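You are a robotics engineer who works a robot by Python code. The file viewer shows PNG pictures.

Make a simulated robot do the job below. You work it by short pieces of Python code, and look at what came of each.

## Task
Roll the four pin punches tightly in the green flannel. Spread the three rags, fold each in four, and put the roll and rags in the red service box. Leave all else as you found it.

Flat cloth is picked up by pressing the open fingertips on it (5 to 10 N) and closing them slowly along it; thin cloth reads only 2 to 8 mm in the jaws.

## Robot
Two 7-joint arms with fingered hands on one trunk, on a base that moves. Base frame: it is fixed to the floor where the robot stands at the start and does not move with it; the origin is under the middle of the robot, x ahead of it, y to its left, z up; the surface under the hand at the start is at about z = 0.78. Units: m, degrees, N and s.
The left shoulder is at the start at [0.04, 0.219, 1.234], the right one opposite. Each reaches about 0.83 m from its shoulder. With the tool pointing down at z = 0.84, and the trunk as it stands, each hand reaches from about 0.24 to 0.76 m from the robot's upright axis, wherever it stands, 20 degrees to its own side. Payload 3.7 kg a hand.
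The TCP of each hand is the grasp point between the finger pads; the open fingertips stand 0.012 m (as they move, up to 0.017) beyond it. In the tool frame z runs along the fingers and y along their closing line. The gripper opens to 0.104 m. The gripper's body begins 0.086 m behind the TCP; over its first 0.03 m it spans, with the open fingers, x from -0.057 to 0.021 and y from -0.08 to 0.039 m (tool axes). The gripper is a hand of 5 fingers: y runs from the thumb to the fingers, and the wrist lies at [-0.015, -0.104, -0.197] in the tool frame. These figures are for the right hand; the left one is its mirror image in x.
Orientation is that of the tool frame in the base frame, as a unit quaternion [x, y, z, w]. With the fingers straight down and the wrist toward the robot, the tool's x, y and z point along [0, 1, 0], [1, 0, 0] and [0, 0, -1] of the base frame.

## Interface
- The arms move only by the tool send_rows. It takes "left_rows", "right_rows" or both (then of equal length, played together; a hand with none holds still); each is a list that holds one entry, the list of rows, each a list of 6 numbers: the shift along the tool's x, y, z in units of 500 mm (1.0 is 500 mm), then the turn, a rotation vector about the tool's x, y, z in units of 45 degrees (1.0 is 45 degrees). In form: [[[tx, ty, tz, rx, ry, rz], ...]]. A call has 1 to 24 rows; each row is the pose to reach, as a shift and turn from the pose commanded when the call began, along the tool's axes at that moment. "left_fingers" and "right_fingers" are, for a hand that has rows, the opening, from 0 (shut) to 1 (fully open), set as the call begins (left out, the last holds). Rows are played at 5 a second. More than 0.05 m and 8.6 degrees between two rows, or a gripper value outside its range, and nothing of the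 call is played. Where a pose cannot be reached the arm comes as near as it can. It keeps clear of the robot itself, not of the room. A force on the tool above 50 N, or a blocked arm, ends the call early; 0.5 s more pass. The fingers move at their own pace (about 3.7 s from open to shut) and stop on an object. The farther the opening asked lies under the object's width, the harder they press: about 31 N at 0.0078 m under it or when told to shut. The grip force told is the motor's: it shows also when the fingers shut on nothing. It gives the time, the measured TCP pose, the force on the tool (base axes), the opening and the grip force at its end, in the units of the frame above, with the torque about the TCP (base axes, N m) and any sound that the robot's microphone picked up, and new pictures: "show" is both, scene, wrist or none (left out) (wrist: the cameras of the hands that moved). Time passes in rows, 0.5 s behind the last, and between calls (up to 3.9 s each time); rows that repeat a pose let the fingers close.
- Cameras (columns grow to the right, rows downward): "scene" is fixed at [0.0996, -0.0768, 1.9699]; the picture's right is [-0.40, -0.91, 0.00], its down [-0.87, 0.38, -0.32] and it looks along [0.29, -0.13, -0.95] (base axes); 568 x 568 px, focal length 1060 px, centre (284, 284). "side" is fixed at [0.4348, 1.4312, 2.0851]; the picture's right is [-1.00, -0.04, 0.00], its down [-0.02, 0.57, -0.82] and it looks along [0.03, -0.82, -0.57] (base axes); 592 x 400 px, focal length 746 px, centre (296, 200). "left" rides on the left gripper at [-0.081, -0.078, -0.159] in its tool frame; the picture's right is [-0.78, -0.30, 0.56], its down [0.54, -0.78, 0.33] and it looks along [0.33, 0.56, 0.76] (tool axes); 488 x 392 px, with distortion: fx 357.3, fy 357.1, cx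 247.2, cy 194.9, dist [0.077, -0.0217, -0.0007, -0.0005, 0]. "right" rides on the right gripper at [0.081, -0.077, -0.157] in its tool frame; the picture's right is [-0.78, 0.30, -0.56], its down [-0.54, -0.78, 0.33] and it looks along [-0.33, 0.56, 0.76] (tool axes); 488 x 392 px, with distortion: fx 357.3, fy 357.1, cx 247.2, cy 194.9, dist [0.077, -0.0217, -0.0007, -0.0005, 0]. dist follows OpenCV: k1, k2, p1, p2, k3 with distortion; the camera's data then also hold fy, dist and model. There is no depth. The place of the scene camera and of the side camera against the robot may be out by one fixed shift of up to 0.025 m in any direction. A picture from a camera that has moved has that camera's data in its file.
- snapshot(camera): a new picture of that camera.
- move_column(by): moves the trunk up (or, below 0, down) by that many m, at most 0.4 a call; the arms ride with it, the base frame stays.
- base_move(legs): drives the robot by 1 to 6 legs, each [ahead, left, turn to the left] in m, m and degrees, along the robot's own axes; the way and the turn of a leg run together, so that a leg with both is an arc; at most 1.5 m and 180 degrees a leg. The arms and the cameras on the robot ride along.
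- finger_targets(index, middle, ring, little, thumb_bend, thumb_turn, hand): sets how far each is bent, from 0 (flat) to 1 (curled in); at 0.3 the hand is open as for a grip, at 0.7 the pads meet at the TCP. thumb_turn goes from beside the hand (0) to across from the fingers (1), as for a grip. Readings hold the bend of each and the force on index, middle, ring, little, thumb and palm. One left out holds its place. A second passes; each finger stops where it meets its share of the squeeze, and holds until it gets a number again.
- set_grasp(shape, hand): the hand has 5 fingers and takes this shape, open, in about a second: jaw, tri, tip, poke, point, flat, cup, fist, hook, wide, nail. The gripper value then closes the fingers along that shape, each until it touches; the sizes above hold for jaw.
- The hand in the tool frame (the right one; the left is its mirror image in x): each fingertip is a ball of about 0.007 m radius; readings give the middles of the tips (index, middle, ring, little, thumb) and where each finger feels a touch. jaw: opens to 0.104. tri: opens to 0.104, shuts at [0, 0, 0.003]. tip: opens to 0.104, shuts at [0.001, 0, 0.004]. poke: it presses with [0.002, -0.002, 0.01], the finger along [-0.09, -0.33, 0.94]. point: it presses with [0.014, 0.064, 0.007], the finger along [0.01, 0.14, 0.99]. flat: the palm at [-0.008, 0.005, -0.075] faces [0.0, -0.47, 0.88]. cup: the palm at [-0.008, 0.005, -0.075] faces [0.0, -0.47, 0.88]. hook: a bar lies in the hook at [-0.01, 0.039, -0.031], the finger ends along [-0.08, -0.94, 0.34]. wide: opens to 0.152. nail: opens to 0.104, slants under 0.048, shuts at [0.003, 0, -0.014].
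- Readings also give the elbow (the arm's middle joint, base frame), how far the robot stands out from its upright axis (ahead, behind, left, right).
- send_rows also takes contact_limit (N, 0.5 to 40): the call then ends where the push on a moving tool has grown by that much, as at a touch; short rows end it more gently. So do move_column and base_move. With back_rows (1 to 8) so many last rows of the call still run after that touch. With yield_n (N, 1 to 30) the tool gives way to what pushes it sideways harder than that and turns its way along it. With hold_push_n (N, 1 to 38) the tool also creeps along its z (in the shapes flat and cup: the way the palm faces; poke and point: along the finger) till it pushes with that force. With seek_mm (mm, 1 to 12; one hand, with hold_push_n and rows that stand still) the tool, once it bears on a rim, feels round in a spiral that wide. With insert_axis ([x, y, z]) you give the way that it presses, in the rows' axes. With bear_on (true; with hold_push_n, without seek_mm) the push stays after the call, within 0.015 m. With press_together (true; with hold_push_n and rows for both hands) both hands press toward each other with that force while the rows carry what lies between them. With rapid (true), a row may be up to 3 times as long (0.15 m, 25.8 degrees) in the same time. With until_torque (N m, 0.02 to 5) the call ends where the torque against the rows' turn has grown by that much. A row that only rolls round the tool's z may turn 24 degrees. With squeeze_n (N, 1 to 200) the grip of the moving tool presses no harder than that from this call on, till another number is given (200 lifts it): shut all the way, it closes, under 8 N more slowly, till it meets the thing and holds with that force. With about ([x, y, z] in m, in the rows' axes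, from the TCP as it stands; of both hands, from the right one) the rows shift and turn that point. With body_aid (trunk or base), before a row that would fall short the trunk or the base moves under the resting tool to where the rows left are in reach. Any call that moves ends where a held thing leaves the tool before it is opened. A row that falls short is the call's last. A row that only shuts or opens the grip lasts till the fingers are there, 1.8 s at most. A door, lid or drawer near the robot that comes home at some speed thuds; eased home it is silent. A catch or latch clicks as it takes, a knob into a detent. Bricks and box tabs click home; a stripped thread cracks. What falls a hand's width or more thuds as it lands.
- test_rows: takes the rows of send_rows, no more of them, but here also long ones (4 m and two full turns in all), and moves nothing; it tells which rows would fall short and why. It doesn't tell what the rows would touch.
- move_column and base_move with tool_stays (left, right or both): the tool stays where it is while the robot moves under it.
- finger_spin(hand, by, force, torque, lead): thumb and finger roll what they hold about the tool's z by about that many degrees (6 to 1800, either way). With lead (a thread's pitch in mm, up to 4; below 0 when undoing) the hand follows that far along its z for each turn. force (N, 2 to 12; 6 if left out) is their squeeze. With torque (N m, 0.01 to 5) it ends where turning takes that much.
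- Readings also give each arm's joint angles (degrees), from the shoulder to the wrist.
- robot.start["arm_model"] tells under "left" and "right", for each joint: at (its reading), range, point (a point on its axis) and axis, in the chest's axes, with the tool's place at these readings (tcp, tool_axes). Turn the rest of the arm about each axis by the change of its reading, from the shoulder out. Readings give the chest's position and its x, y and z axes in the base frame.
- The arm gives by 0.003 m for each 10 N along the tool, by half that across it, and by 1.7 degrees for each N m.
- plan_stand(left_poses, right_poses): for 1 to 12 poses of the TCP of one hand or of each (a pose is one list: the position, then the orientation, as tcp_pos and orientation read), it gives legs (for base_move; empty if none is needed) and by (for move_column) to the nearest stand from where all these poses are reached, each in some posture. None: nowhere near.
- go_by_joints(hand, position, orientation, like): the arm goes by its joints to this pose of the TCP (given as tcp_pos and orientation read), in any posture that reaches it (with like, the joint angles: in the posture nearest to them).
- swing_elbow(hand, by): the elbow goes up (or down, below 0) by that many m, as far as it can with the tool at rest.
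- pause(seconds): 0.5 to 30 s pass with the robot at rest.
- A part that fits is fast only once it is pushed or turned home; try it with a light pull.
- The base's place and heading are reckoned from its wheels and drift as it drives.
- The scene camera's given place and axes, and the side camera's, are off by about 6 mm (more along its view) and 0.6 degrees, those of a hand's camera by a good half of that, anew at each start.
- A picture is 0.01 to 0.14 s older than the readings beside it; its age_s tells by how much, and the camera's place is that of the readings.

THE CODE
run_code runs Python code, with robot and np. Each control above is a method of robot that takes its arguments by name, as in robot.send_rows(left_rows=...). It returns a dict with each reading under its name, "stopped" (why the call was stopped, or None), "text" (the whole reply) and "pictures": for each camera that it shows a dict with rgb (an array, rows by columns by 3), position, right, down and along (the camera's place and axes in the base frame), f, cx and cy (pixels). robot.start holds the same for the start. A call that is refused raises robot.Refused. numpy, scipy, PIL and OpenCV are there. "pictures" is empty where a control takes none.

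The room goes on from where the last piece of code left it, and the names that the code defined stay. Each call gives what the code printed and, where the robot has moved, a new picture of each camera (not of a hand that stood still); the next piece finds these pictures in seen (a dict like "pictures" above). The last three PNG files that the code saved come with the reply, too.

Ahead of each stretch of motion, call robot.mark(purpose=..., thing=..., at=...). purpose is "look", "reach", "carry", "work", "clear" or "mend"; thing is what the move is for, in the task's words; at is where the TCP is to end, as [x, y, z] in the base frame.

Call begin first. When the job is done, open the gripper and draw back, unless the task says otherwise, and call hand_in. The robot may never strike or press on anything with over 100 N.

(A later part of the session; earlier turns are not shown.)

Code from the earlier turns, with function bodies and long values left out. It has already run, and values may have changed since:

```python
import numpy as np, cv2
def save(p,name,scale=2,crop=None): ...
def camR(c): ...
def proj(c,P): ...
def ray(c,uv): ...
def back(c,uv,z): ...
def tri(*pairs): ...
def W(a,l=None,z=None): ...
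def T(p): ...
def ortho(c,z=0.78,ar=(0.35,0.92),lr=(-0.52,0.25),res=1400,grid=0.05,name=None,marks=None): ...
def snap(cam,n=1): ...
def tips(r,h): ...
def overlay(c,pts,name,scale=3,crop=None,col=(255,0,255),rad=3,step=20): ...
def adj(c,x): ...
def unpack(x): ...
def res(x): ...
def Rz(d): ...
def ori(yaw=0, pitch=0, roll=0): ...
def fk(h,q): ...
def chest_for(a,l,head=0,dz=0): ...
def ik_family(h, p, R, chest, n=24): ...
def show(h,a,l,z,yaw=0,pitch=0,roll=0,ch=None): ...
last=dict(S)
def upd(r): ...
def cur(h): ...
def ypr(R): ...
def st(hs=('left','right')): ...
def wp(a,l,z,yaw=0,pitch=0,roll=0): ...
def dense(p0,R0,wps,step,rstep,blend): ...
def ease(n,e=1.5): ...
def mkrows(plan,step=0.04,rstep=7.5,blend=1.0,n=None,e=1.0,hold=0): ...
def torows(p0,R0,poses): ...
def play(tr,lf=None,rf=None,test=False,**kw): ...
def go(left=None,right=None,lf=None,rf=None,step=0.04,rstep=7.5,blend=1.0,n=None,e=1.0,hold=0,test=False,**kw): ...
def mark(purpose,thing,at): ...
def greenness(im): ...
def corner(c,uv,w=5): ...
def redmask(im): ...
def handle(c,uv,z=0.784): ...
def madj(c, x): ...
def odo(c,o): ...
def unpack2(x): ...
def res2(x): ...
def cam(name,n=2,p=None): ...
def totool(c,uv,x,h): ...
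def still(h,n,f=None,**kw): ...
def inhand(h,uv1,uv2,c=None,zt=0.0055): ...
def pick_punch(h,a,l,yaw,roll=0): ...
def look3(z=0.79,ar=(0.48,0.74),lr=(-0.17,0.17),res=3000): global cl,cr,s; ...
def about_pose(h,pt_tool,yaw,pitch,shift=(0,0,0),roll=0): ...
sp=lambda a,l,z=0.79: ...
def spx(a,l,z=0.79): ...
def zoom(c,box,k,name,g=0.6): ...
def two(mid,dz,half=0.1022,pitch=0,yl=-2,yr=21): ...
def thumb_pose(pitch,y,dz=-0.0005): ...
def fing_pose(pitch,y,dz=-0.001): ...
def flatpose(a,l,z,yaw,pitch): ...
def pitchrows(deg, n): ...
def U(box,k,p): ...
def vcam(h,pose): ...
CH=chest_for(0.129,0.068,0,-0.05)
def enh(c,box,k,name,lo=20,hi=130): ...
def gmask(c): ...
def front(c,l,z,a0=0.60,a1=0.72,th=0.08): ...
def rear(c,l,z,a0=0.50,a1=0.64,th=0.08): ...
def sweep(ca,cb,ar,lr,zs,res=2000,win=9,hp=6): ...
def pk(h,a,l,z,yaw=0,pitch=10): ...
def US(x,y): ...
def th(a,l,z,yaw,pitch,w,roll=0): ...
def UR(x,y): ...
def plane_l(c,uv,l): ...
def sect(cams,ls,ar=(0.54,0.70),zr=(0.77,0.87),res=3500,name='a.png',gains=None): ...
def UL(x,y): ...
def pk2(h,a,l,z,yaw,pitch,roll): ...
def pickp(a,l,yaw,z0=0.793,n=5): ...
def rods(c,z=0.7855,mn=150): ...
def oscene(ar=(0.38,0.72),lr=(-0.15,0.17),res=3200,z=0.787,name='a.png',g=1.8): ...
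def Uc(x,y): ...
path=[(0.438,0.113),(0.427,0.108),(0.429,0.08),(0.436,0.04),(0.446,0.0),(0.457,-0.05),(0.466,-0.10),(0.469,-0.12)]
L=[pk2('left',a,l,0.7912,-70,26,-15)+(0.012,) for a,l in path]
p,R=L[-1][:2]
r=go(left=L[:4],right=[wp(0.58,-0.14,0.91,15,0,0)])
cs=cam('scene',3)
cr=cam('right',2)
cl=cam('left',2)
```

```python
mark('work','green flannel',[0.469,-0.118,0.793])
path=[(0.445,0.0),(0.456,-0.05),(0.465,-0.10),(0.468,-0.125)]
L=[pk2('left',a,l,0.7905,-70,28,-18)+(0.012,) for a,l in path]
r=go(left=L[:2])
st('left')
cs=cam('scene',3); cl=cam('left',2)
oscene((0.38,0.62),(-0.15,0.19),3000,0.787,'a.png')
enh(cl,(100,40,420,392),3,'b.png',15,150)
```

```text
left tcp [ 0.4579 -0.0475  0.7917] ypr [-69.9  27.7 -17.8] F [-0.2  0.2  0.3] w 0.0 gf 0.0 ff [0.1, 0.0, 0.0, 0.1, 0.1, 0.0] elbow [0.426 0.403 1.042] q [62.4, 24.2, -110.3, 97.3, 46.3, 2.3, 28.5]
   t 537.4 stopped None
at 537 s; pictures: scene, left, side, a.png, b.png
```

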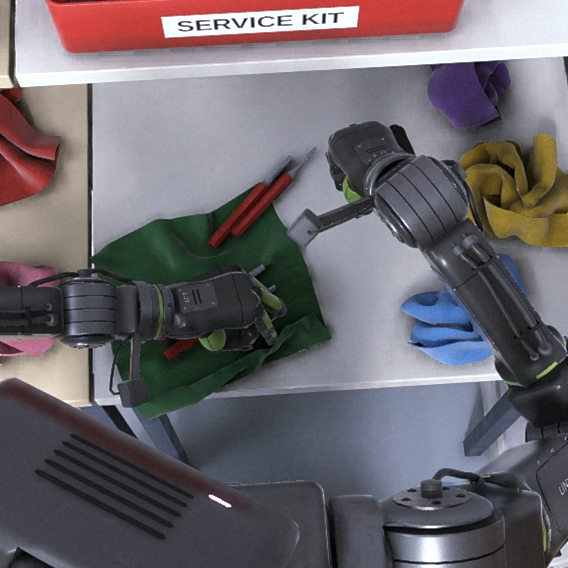

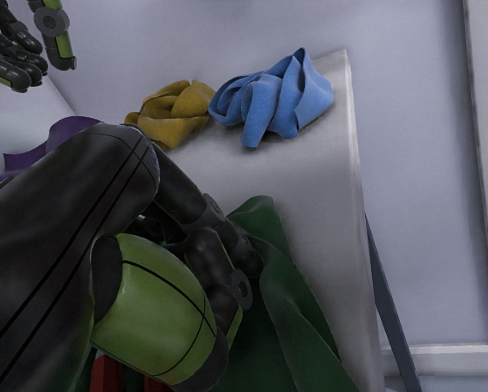

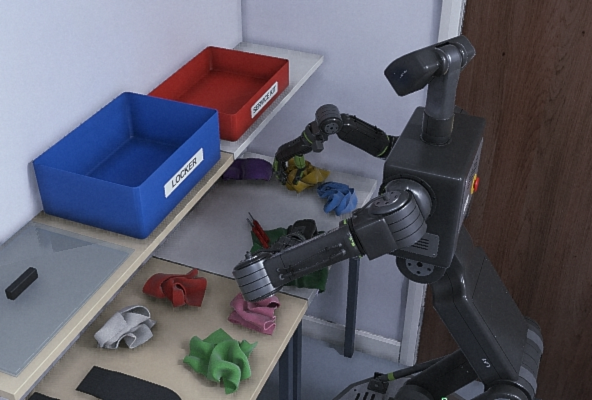

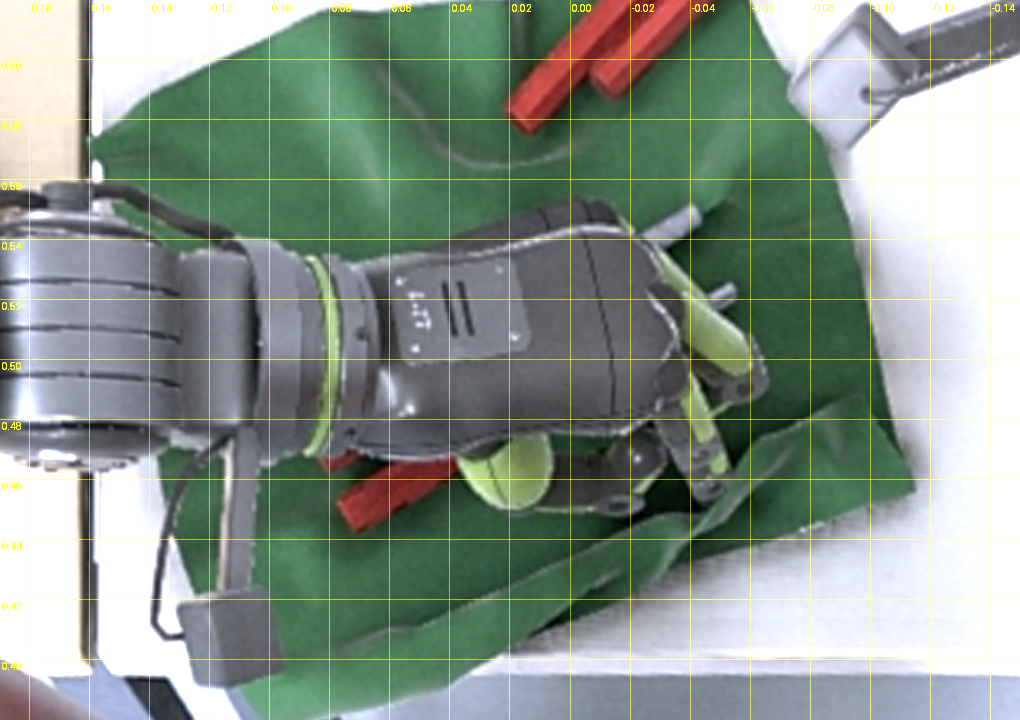

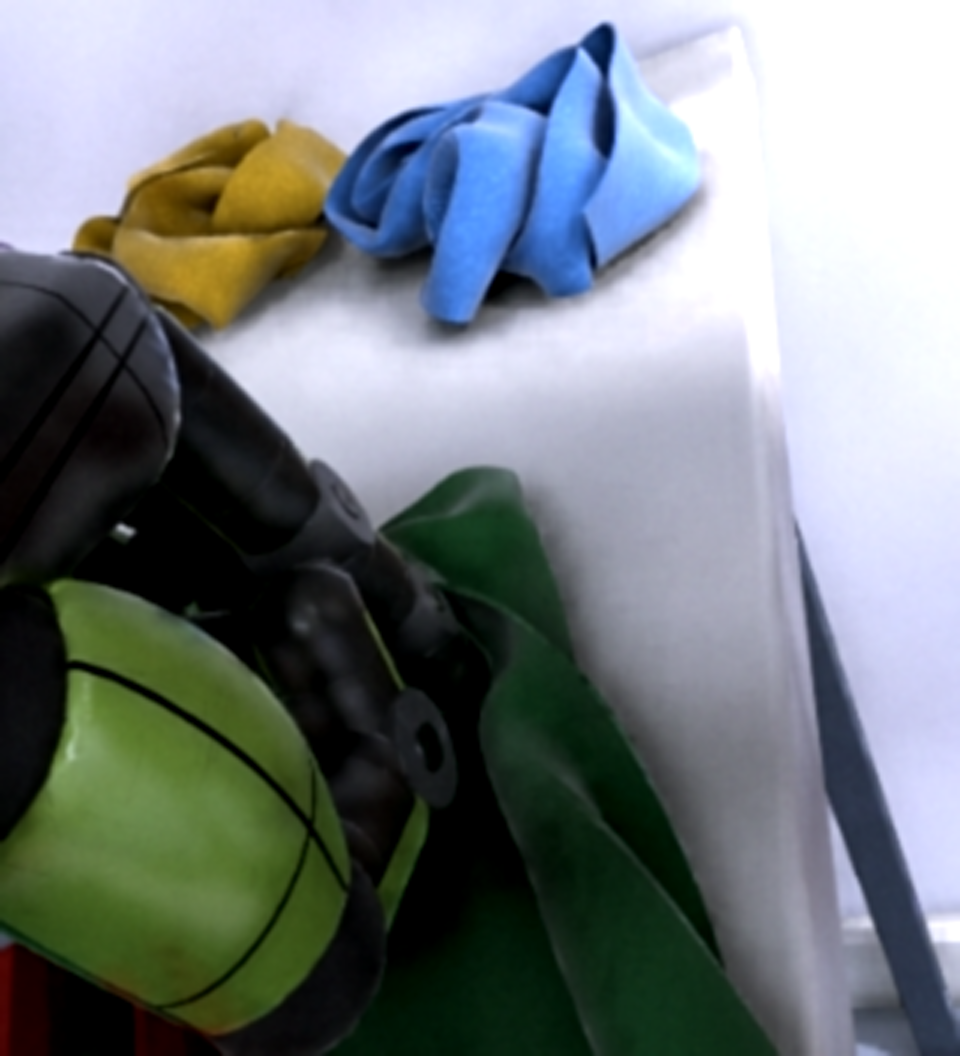

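```python
r=go(left=L[2:]+[pk2('left',0.470,-0.13,0.83,-68,26,-14)+(0.02,), wp(0.50,0.03,0.90,-45,15,0), wp(0.50,0.16,0.90,-25,8,0)])
st('left')
cs=cam('scene',3); cl=cam('left',2); cr=cam('right',2)
oscene((0.36,0.72),(-0.15,0.19),2800,0.787,'a.png')
enh(cl,(100,40,488,392),3,'b.png',15,150)
```

```text
left tcp [0.501  0.16   0.8997] ypr [-25.3   8.   -0.2] F [ 0.2 -0.2  0.2] w 0.0 gf 0.0 ff [0.0, 0.0, 0.0, 0.0, 0.0, 0.1] elbow [0.331 0.514 1.034] q [46.1, 48.4, -69.7, 139.2, 23.0, -75.9, 58.1]
   t 541.9 stopped None
at 542 s; pictures: scene, left, side, a.png, b.png
```

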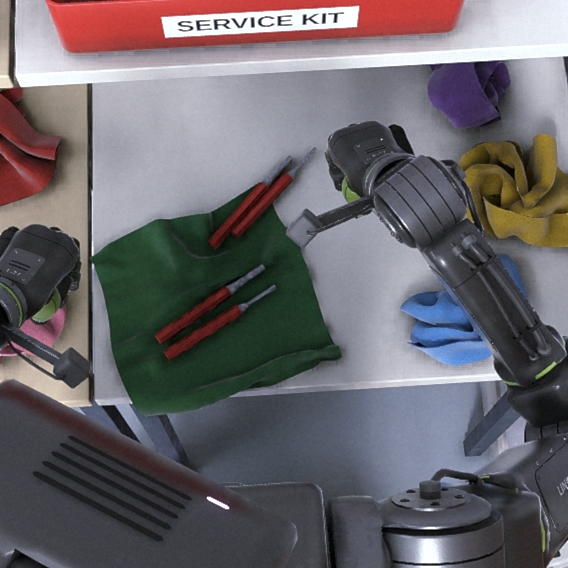

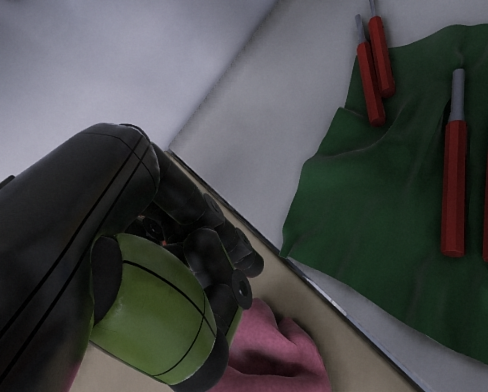

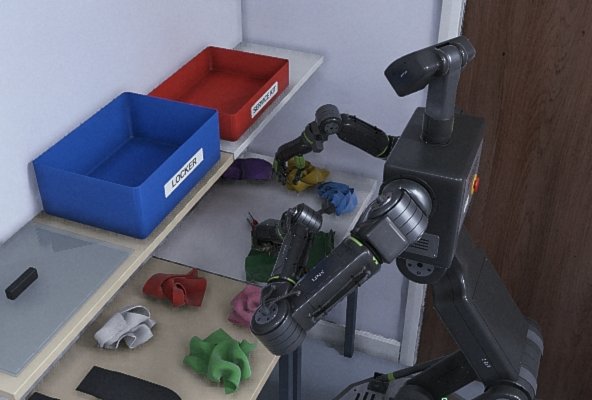

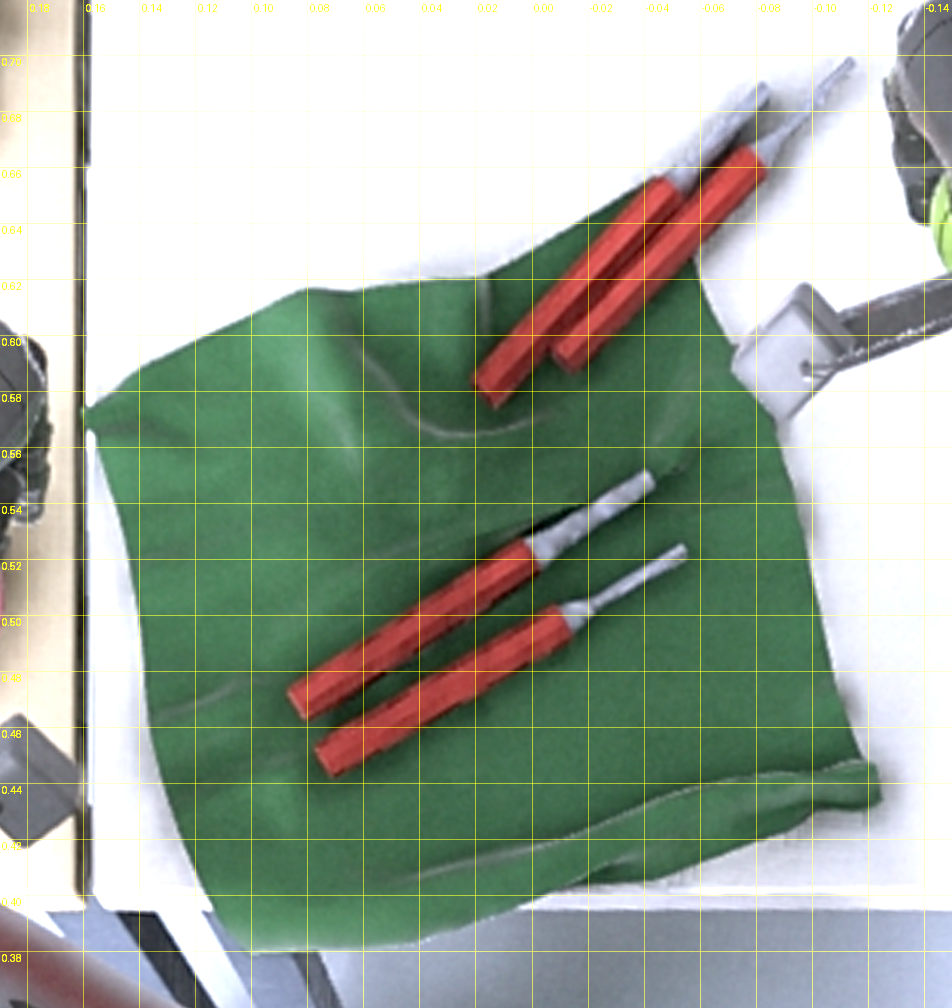

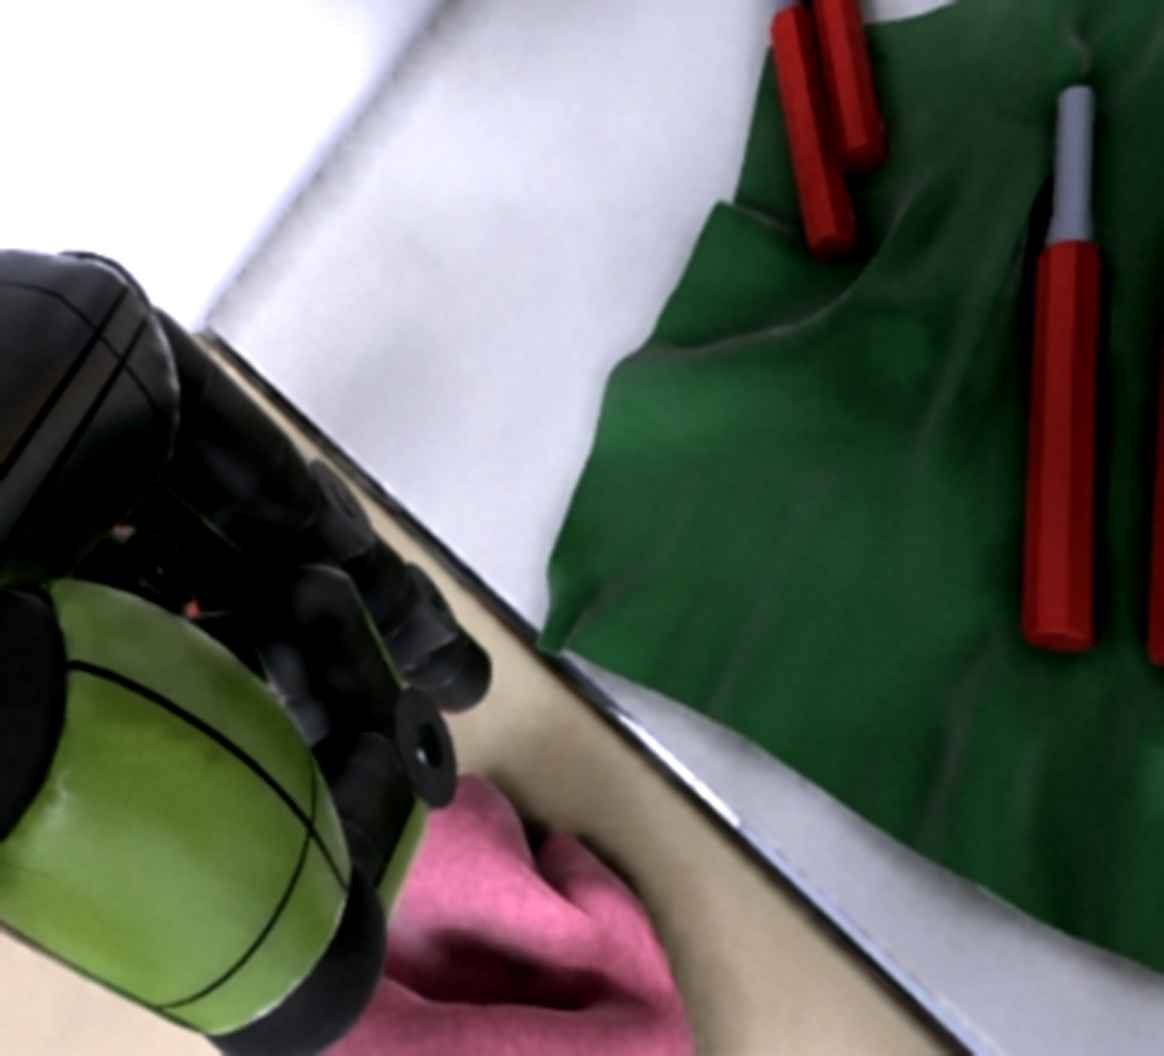

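```python
mark('reach','green flannel',[0.566,0.146,0.79])
Lp=[pk2('left',0.566,0.146,0.83,-15,16,0), pk2('left',0.566,0.146,0.7925,-15,16,0)+(0.015,)]
Rp=[wp(0.597,-0.057,0.835,22,4,-8), wp(0.597,-0.057,0.795,22,4,-8)+(0.015,)]
r=go(left=Lp,right=Rp,rf=0.0)
st('left');st('right')
print(T(tips(last,'left').T).T.round(4)[0]);print(T(tips(last,'right').T).T.round(4))
cs=cam('scene',2); cl=cam('left',2); cr=cam('right',2)
enh(cl,(100,120,400,392),3,'b.png',15,150)
enh(cr,(60,120,360,392),3,'c.png',15,150)
```

```text
left tcp [0.5652 0.1495 0.7956] ypr [-14.8  16.1  -0.2] F [ 0.3 -0.2  0.1] w 0.0 gf 0.0 ff [0.0, 0.1, 0.0, 0.1, 0.0, 0.0] elbow [0.313 0.477 0.976] q [33.8, 39.7, -73.4, 117.8, -5.1, -63.3, 69.2]
   t 544.4 stopped None
right tcp [ 0.5982 -0.0577  0.7962] ypr [21.7  4.  -7.9] F [-0.1  0.2  0.4] w 0.0 gf 3.3 ff [0.1, 0.1, 0.0, 0.0, 0.0, 0.0] elbow [ 0.271 -0.281  0.914] q [17.3, 26.6, -36.6, 111.8, 11.2, -71.8, 20.3]
   t 544.4 stopped None
[0.5658 0.1476 0.7925]
[[ 0.6017 -0.0507  0.7917]
 [ 0.6055 -0.0669  0.7938]
 [ 0.6117 -0.082   0.8003]
 [ 0.6169 -0.0935  0.8144]
 [ 0.5936 -0.0599  0.7926]]
at 544 s; pictures: scene, right, left, side, b.png, c.png
```

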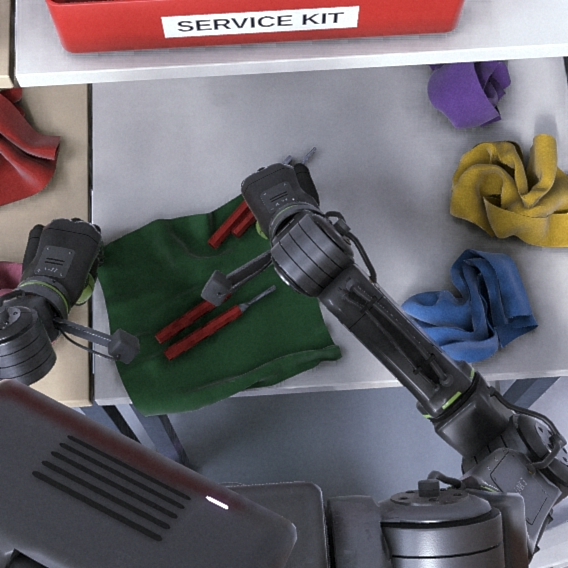

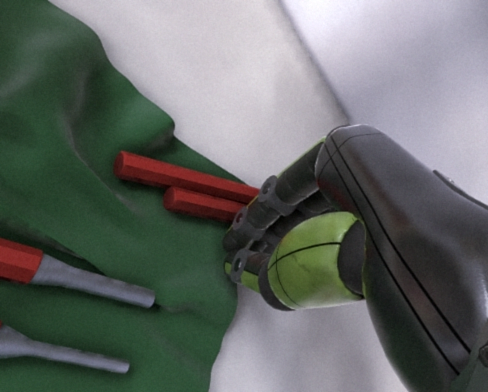

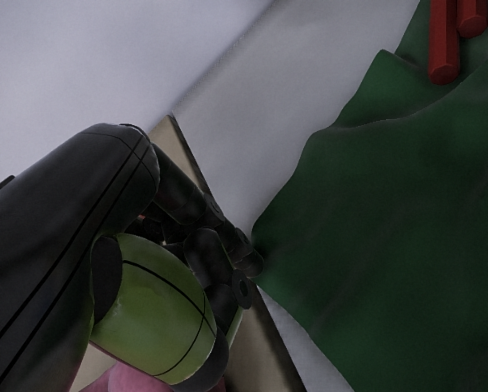

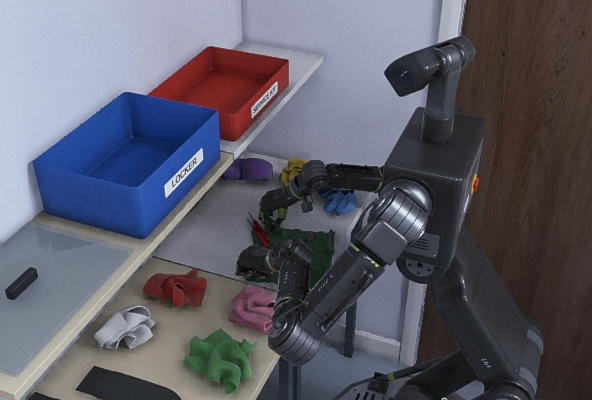

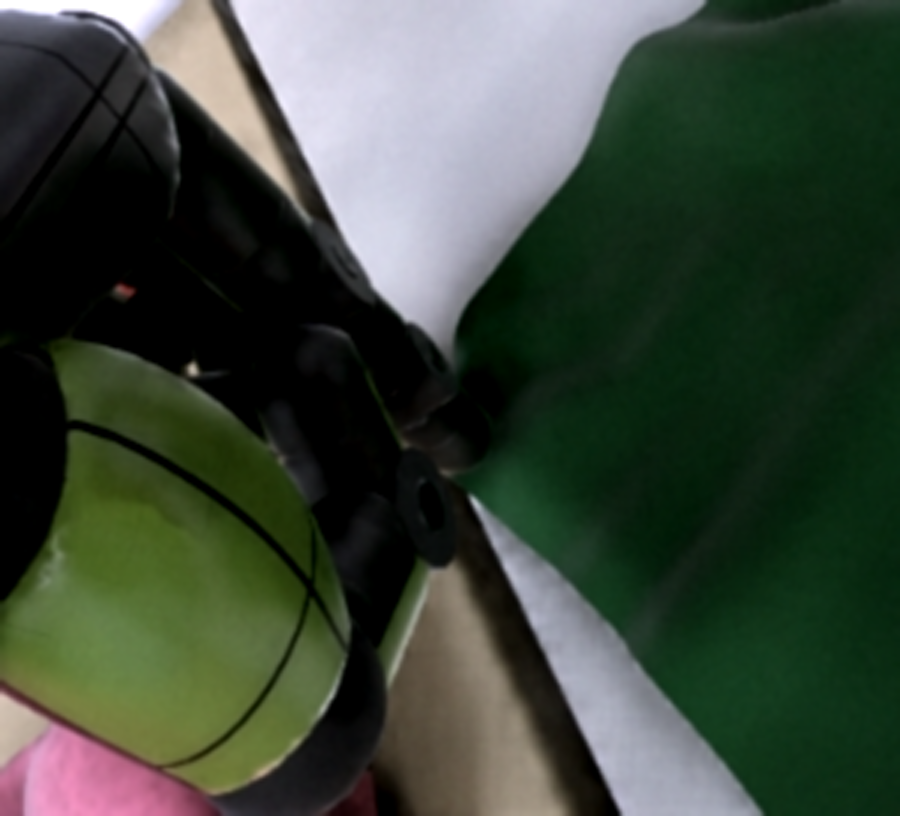

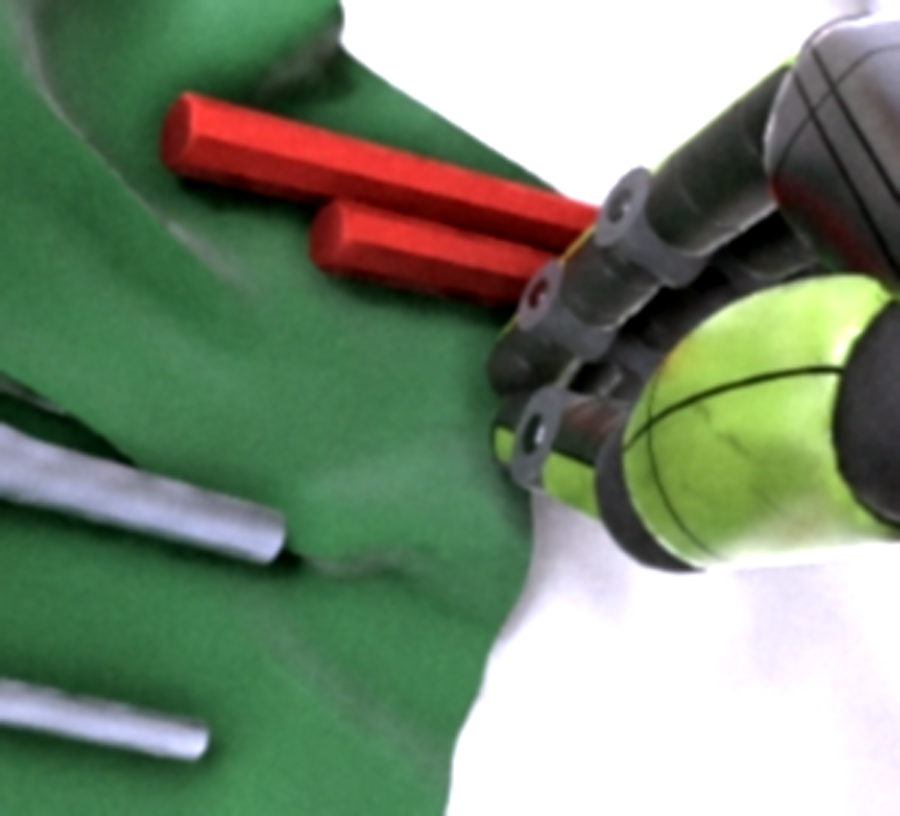

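```python
mark('work','green flannel',[0.662,0.099,0.79])
r=go(left=[pk2('left',0.563,0.142,0.7895,-15,16,0)+(0.004,)],right=[wp(0.597,-0.055,0.7905,22,4,-8)+(0.004,)],contact_limit=4)
r=still(['left','right'],3,None,hold_push_n=5)
st('left');st('right')
zl=T(tips(last,'left').T).T[0][2]; zr=T(np.array(last['right_tcp_pos']))[2]
Lq=[pk2('left',0.612,0.124,zl,-22,16,0)+(0.012,),pk2('left',0.662,0.099,zl,-28,16,0)+(0.012,)]
Rq=[wp(0.608,-0.088,zr,14,4,-8)+(0.012,),wp(0.623,-0.122,zr,6,4,-8)+(0.012,)]
r=go(left=Lq,right=Rq,hold_push_n=5)
st('left');st('right')
cs=cam('scene',3); cl=cam('left',2); cr=cam('right',2)
oscene((0.36,0.74),(-0.2,0.19),2500,0.787,'a.png')
```

```text
left tcp [0.5625 0.1441 0.7912] ypr [-15.   16.2   0.2] F [0.3 0.3 4.9] w 0.0 gf 0.0 ff [0.0, 0.1, 0.1, 0.1, 0.0, 0.1] elbow [0.312 0.471 0.971] q [33.2, 38.5, -73.8, 117.0, -6.5, -63.8, 69.2]
   t 546.3 stopped None
right tcp [ 0.5975 -0.0549  0.7894] ypr [22.1  4.5 -7.9] F [-0.1  0.8  4.5] w 0.0 gf 10.5 ff [0.1, 0.0, 0.0, 0.1, 0.1, 0.0] elbow [ 0.268 -0.28   0.913] q [16.7, 26.5, -37.0, 110.9, 10.7, -69.9, 20.2]
   t 546.3 stopped None
left tcp [0.6619 0.1018 0.7911] ypr [-27.9  16.    0. ] F [-1.3 -0.   5.8] w 0.0 gf 0.1 ff [0.0, 0.0, 0.1, 0.0, 0.0, 0.0] elbow [0.377 0.433 0.997] q [47.3, 30.3, -75.9, 94.3, 13.4, -43.2, 52.7]
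   t 549.0 stopped None
right tcp [ 0.6222 -0.1222  0.7889] ypr [ 5.7  3.9 -8.3] F [-0.8  1.9  2.7] w 0.0 gf 9.9 ff [0.1, 0.0, 0.1, 0.0, 0.0, 0.0] elbow [ 0.267 -0.282  0.914] q [16.3, 26.5, -30.4, 107.5, 5.4, -74.2, 28.0]
   t 549.0 stopped None
at 549 s; pictures: scene, right, left, side, a.png
```

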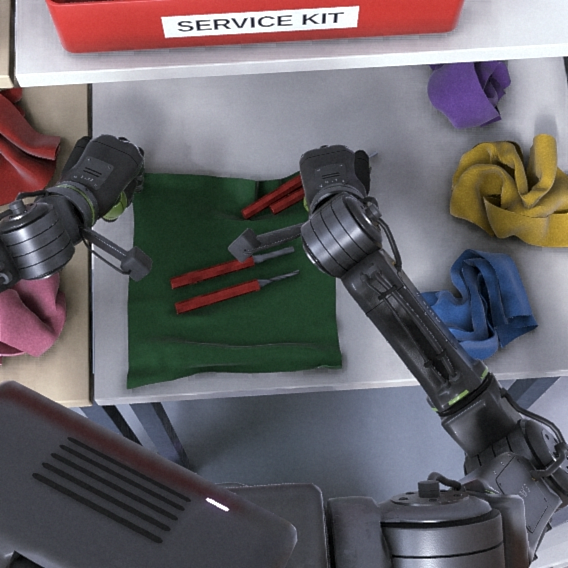

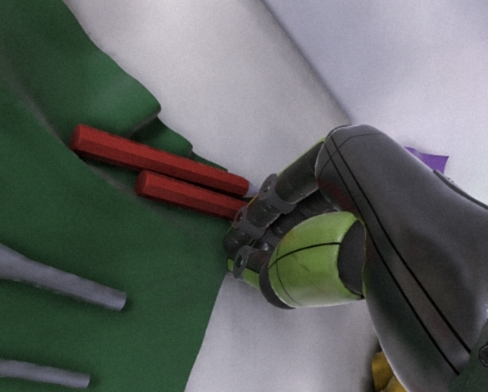

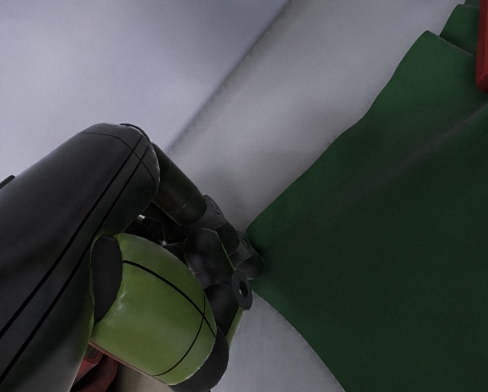

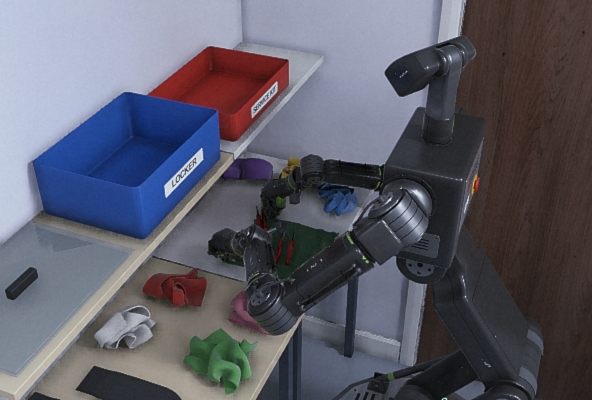

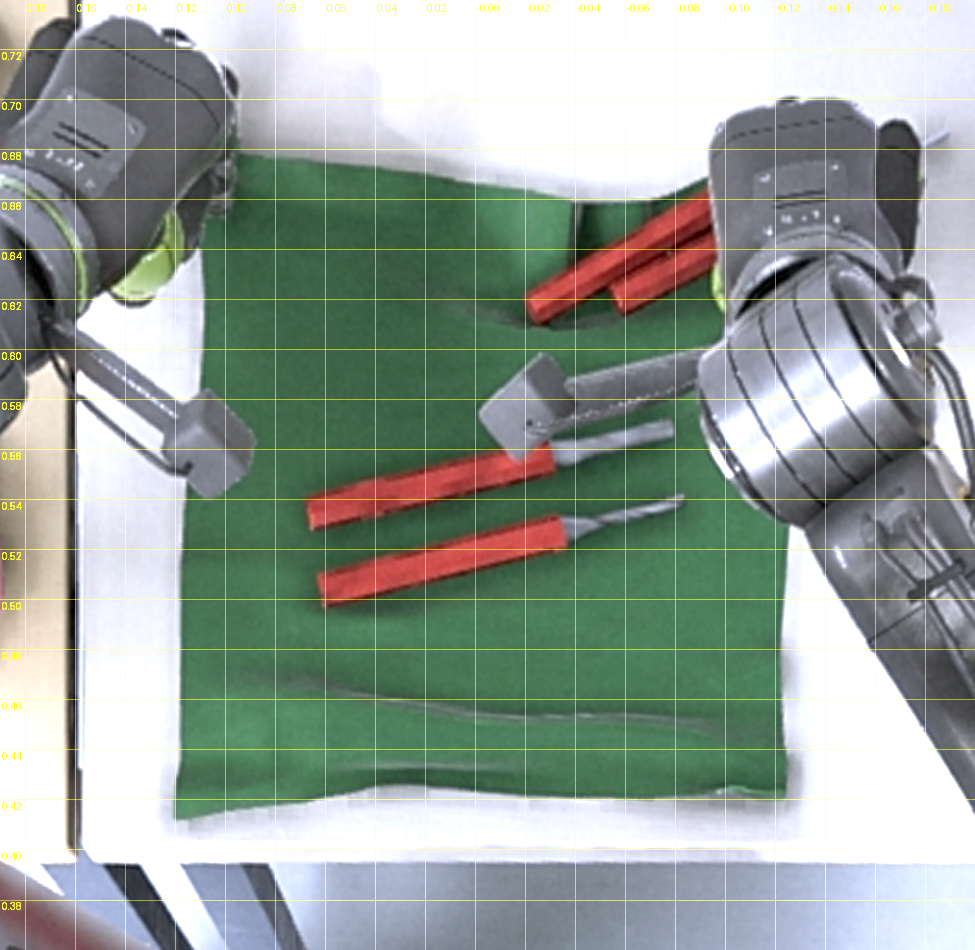

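```python
print(rods(cs))
```

```text
1 [   46     0   417    53 12956] {'c': array([ 0.8834, -0.0504]), 'ang': np.float64(87.8), 'len': np.float64(0.5187), 'wid': np.float64(0.0682)}
2 [   0   88   59  118 3934] {'c': array([0.7297, 0.2467]), 'ang': np.float64(9.3), 'len': np.float64(0.1499), 'wid': np.float64(0.0667)}
6 [ 242  175   62   44 1090] {'c': array([ 0.6335, -0.0597]), 'ang': np.float64(114.9), 'len': np.float64(0.0825), 'wid': np.float64(0.0271)}
7 [170 256  85  33 914] {'c': array([0.5467, 0.0183]), 'ang': np.float64(102.7), 'len': np.float64(0.0994), 'wid': np.float64(0.0134)}
8 [175 279  85  35 975] {'c': array([0.5164, 0.0134]), 'ang': np.float64(103.9), 'len': np.float64(0.0993), 'wid': np.float64(0.0133)}
None
at 549 s; pictures: none, as the robot has not moved
```

```python
mark('reach','pin punch',[0.518,0.005,0.791])
Lp=[pk2('left',0.662,0.099,0.82,-28,16,0)+(0.015,), wp(0.53,0.17,0.87,-55,15,0)]
Rp=[wp(0.621,-0.122,0.82,6,4,-6)+(0.015,), wp(0.518,0.0047,0.83,18,0,3), wp(0.518,0.0047,0.806,18,0,3)+(0.015,)]
r=go(left=Lp,right=Rp,rf=0.17)
st('left');st('right')
cr=cam('right',2);cl=cam('left',2)
enh(cr,(0,120,360,392),3,'b.png',15,150)
enh(cl,(200,60,488,392),3,'c.png',15,150)
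rods(cr)
```

```text
left tcp [0.5306 0.1716 0.8671] ypr [-55.   14.9  -0.1] F [0.2 0.2 0. ] w 0.0 gf 0.1 ff [0.1, 0.0, 0.1, 0.0, 0.1, 0.1] elbow [0.319 0.554 1.103] q [62.1, 60.1, -90.1, 123.0, 46.9, -27.4, 22.4]
   t 551.6 stopped None
right tcp [0.5186 0.005  0.8057] ypr [18.3 -0.2  3.1] F [-0.   0.3  0.3] w 0.0187 gf 0.1 ff [0.1, 0.1, 0.0, 0.0, 0.1, 0.1] elbow [ 0.24  -0.25   0.892] q [10.4, 20.7, -37.4, 122.3, 10.0, -81.9, 28.6]
   t 551.6 stopped None
1 [ 163  164   74   58 1493] {'c': array([0.5399, 0.0428]), 'ang': np.float64(104.1), 'len': np.float64(0.0482), 'wid': np.float64(0.0135)}
2 [ 131  200  126   76 2625] {'c': array([0.5132, 0.0229]), 'ang': np.float64(105.4), 'len': np.float64(0.079), 'wid': np.float64(0.0135)}
at 552 s; pictures: scene, right, left, side, b.png, c.png
```

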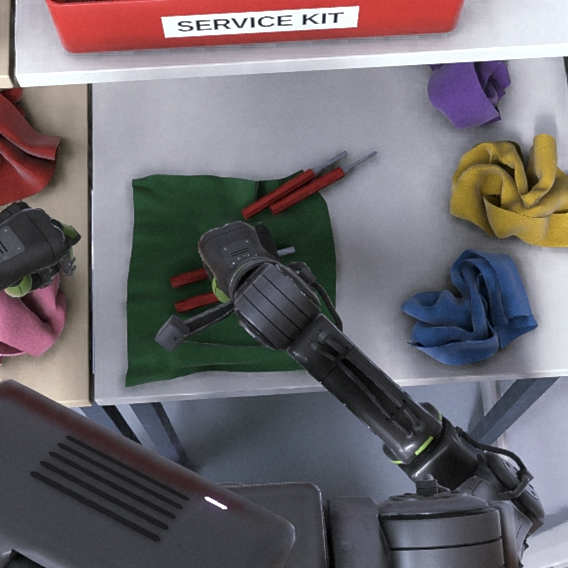

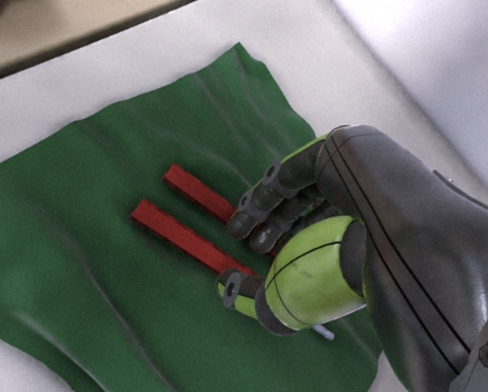

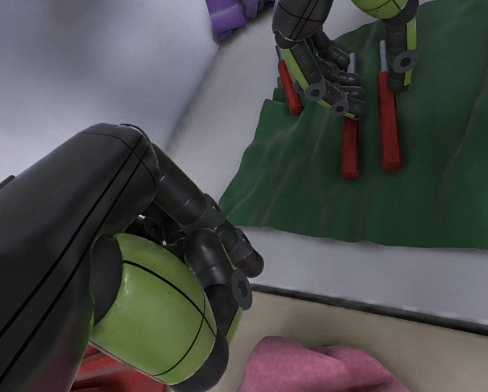

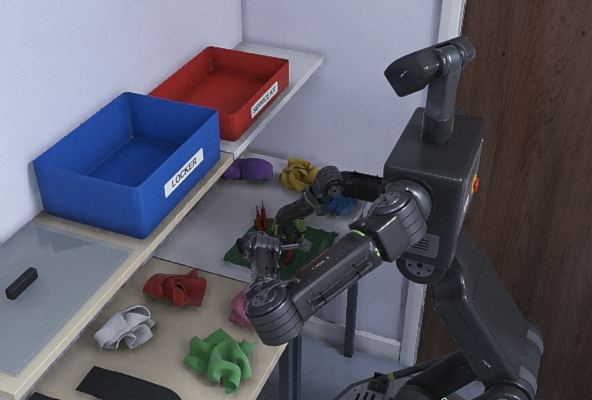

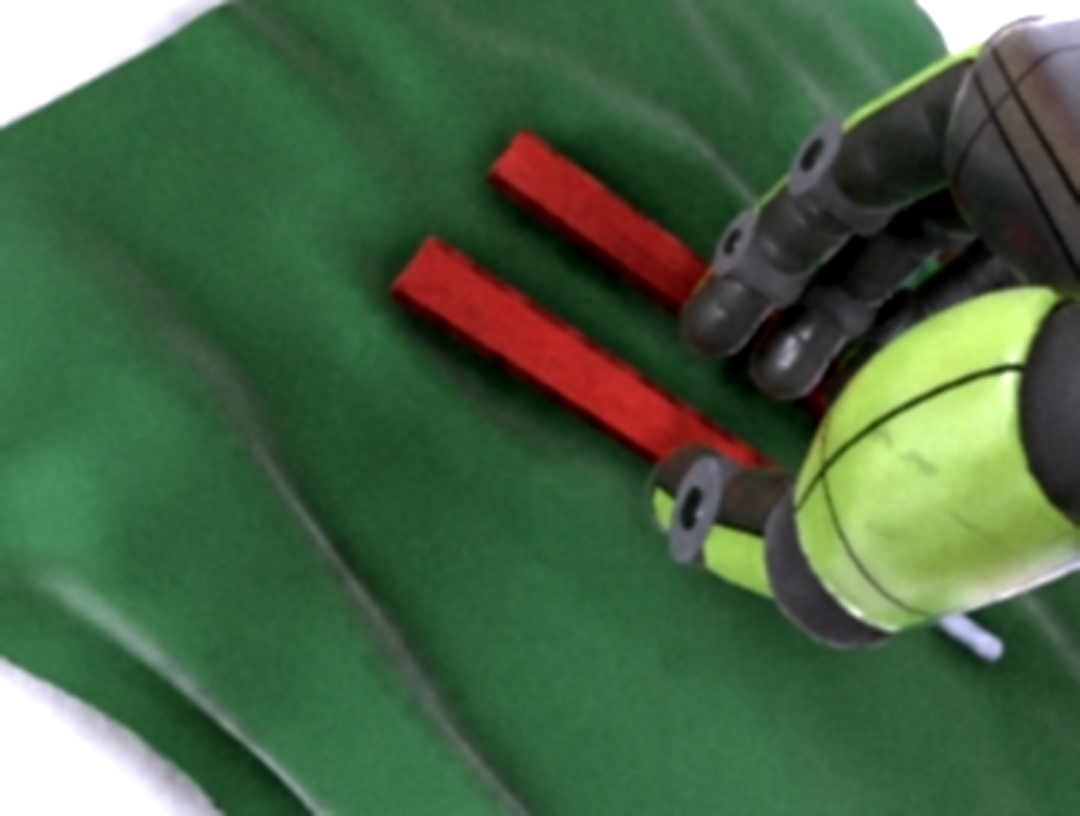

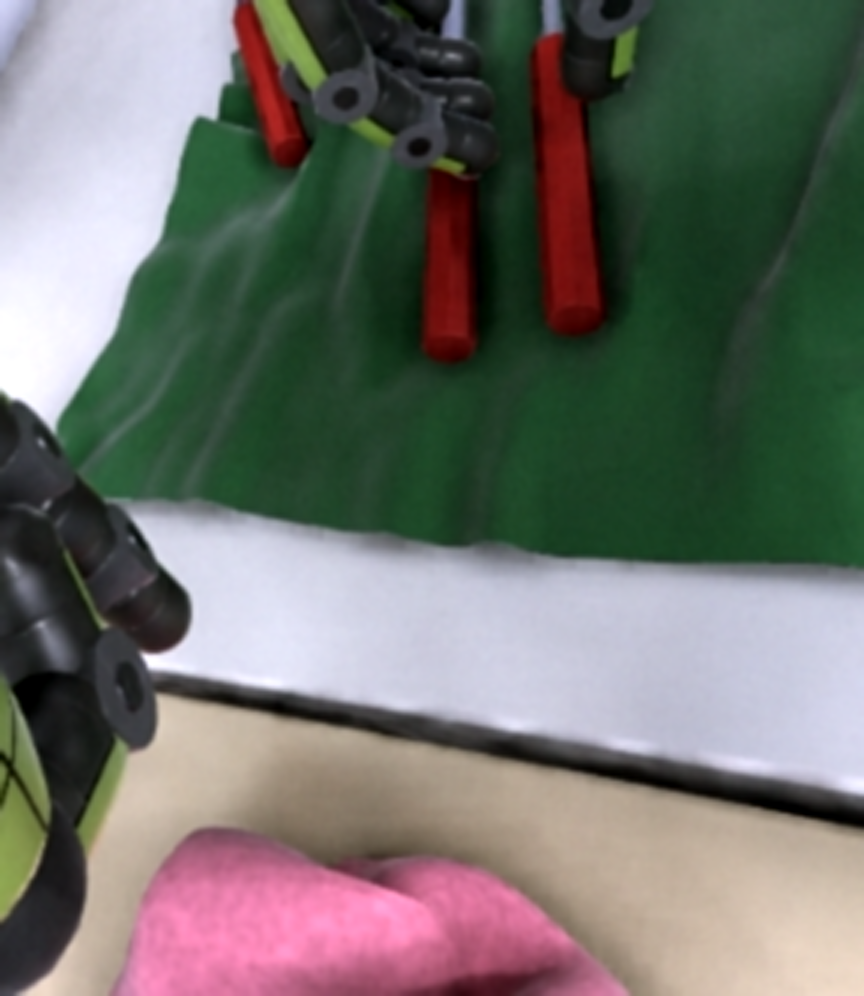

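```python
r=go(right=[wp(0.517,0.0047,0.791,18,0,3)+(0.005,)],contact_limit=5)
r=still('right',3,None,hold_push_n=6);st('right')
r=still('right',4,0.0,squeeze_n=10,hold_push_n=6);st('right')
mark('carry','pin punch',[0.484,0.006,0.792])
r=go(right=[wp(0.517,0.0047,0.806,18,0,3)+(0.008,)]);st('right')
cr=cam('right',2);cl=cam('left',2)
enh(cr,(0,120,360,392),3,'b.png',15,150)
enh(cl,(260,20,488,260),4,'c.png',15,150)
```

```text
right tcp [0.517  0.0041 0.7929] ypr [17.7  0.5  2.8] F [-1.3 -0.   5.8] w 0.0187 gf 0.0 ff [0.1, 5.4, 0.0, 0.0, 0.0, 0.1] elbow [ 0.231 -0.252  0.89 ] q [8.8, 20.9, -37.8, 121.1, 8.0, -79.0, 29.2]
   t 553.6 stopped None
right tcp [0.5173 0.0042 0.7925] ypr [17.8  0.2  3. ] F [-0.2  0.8  6.6] w 0.0057 gf 10.1 ff [5.4, 4.2, 1.5, 0.0, 10.1, 0.1] elbow [ 0.232 -0.251  0.891] q [8.9, 20.9, -37.8, 120.9, 8.3, -79.0, 29.0]
   t 555.2 stopped None
right tcp [0.5158 0.0052 0.8035] ypr [18.2  0.1  2.9] F [-0.1  0.2  0.3] w 0.0 gf 3.6 ff [0.0, 0.1, 0.0, 0.1, 0.0, 0.0] elbow [ 0.237 -0.251  0.891] q [9.8, 20.8, -37.6, 122.5, 9.2, -81.4, 28.7]
   t 556.3 stopped stopped in row 3 (right hand): the held thing left the tool; the commanded pose is now the measured one
at 557 s; pictures: scene, right, side, b.png, c.png
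```

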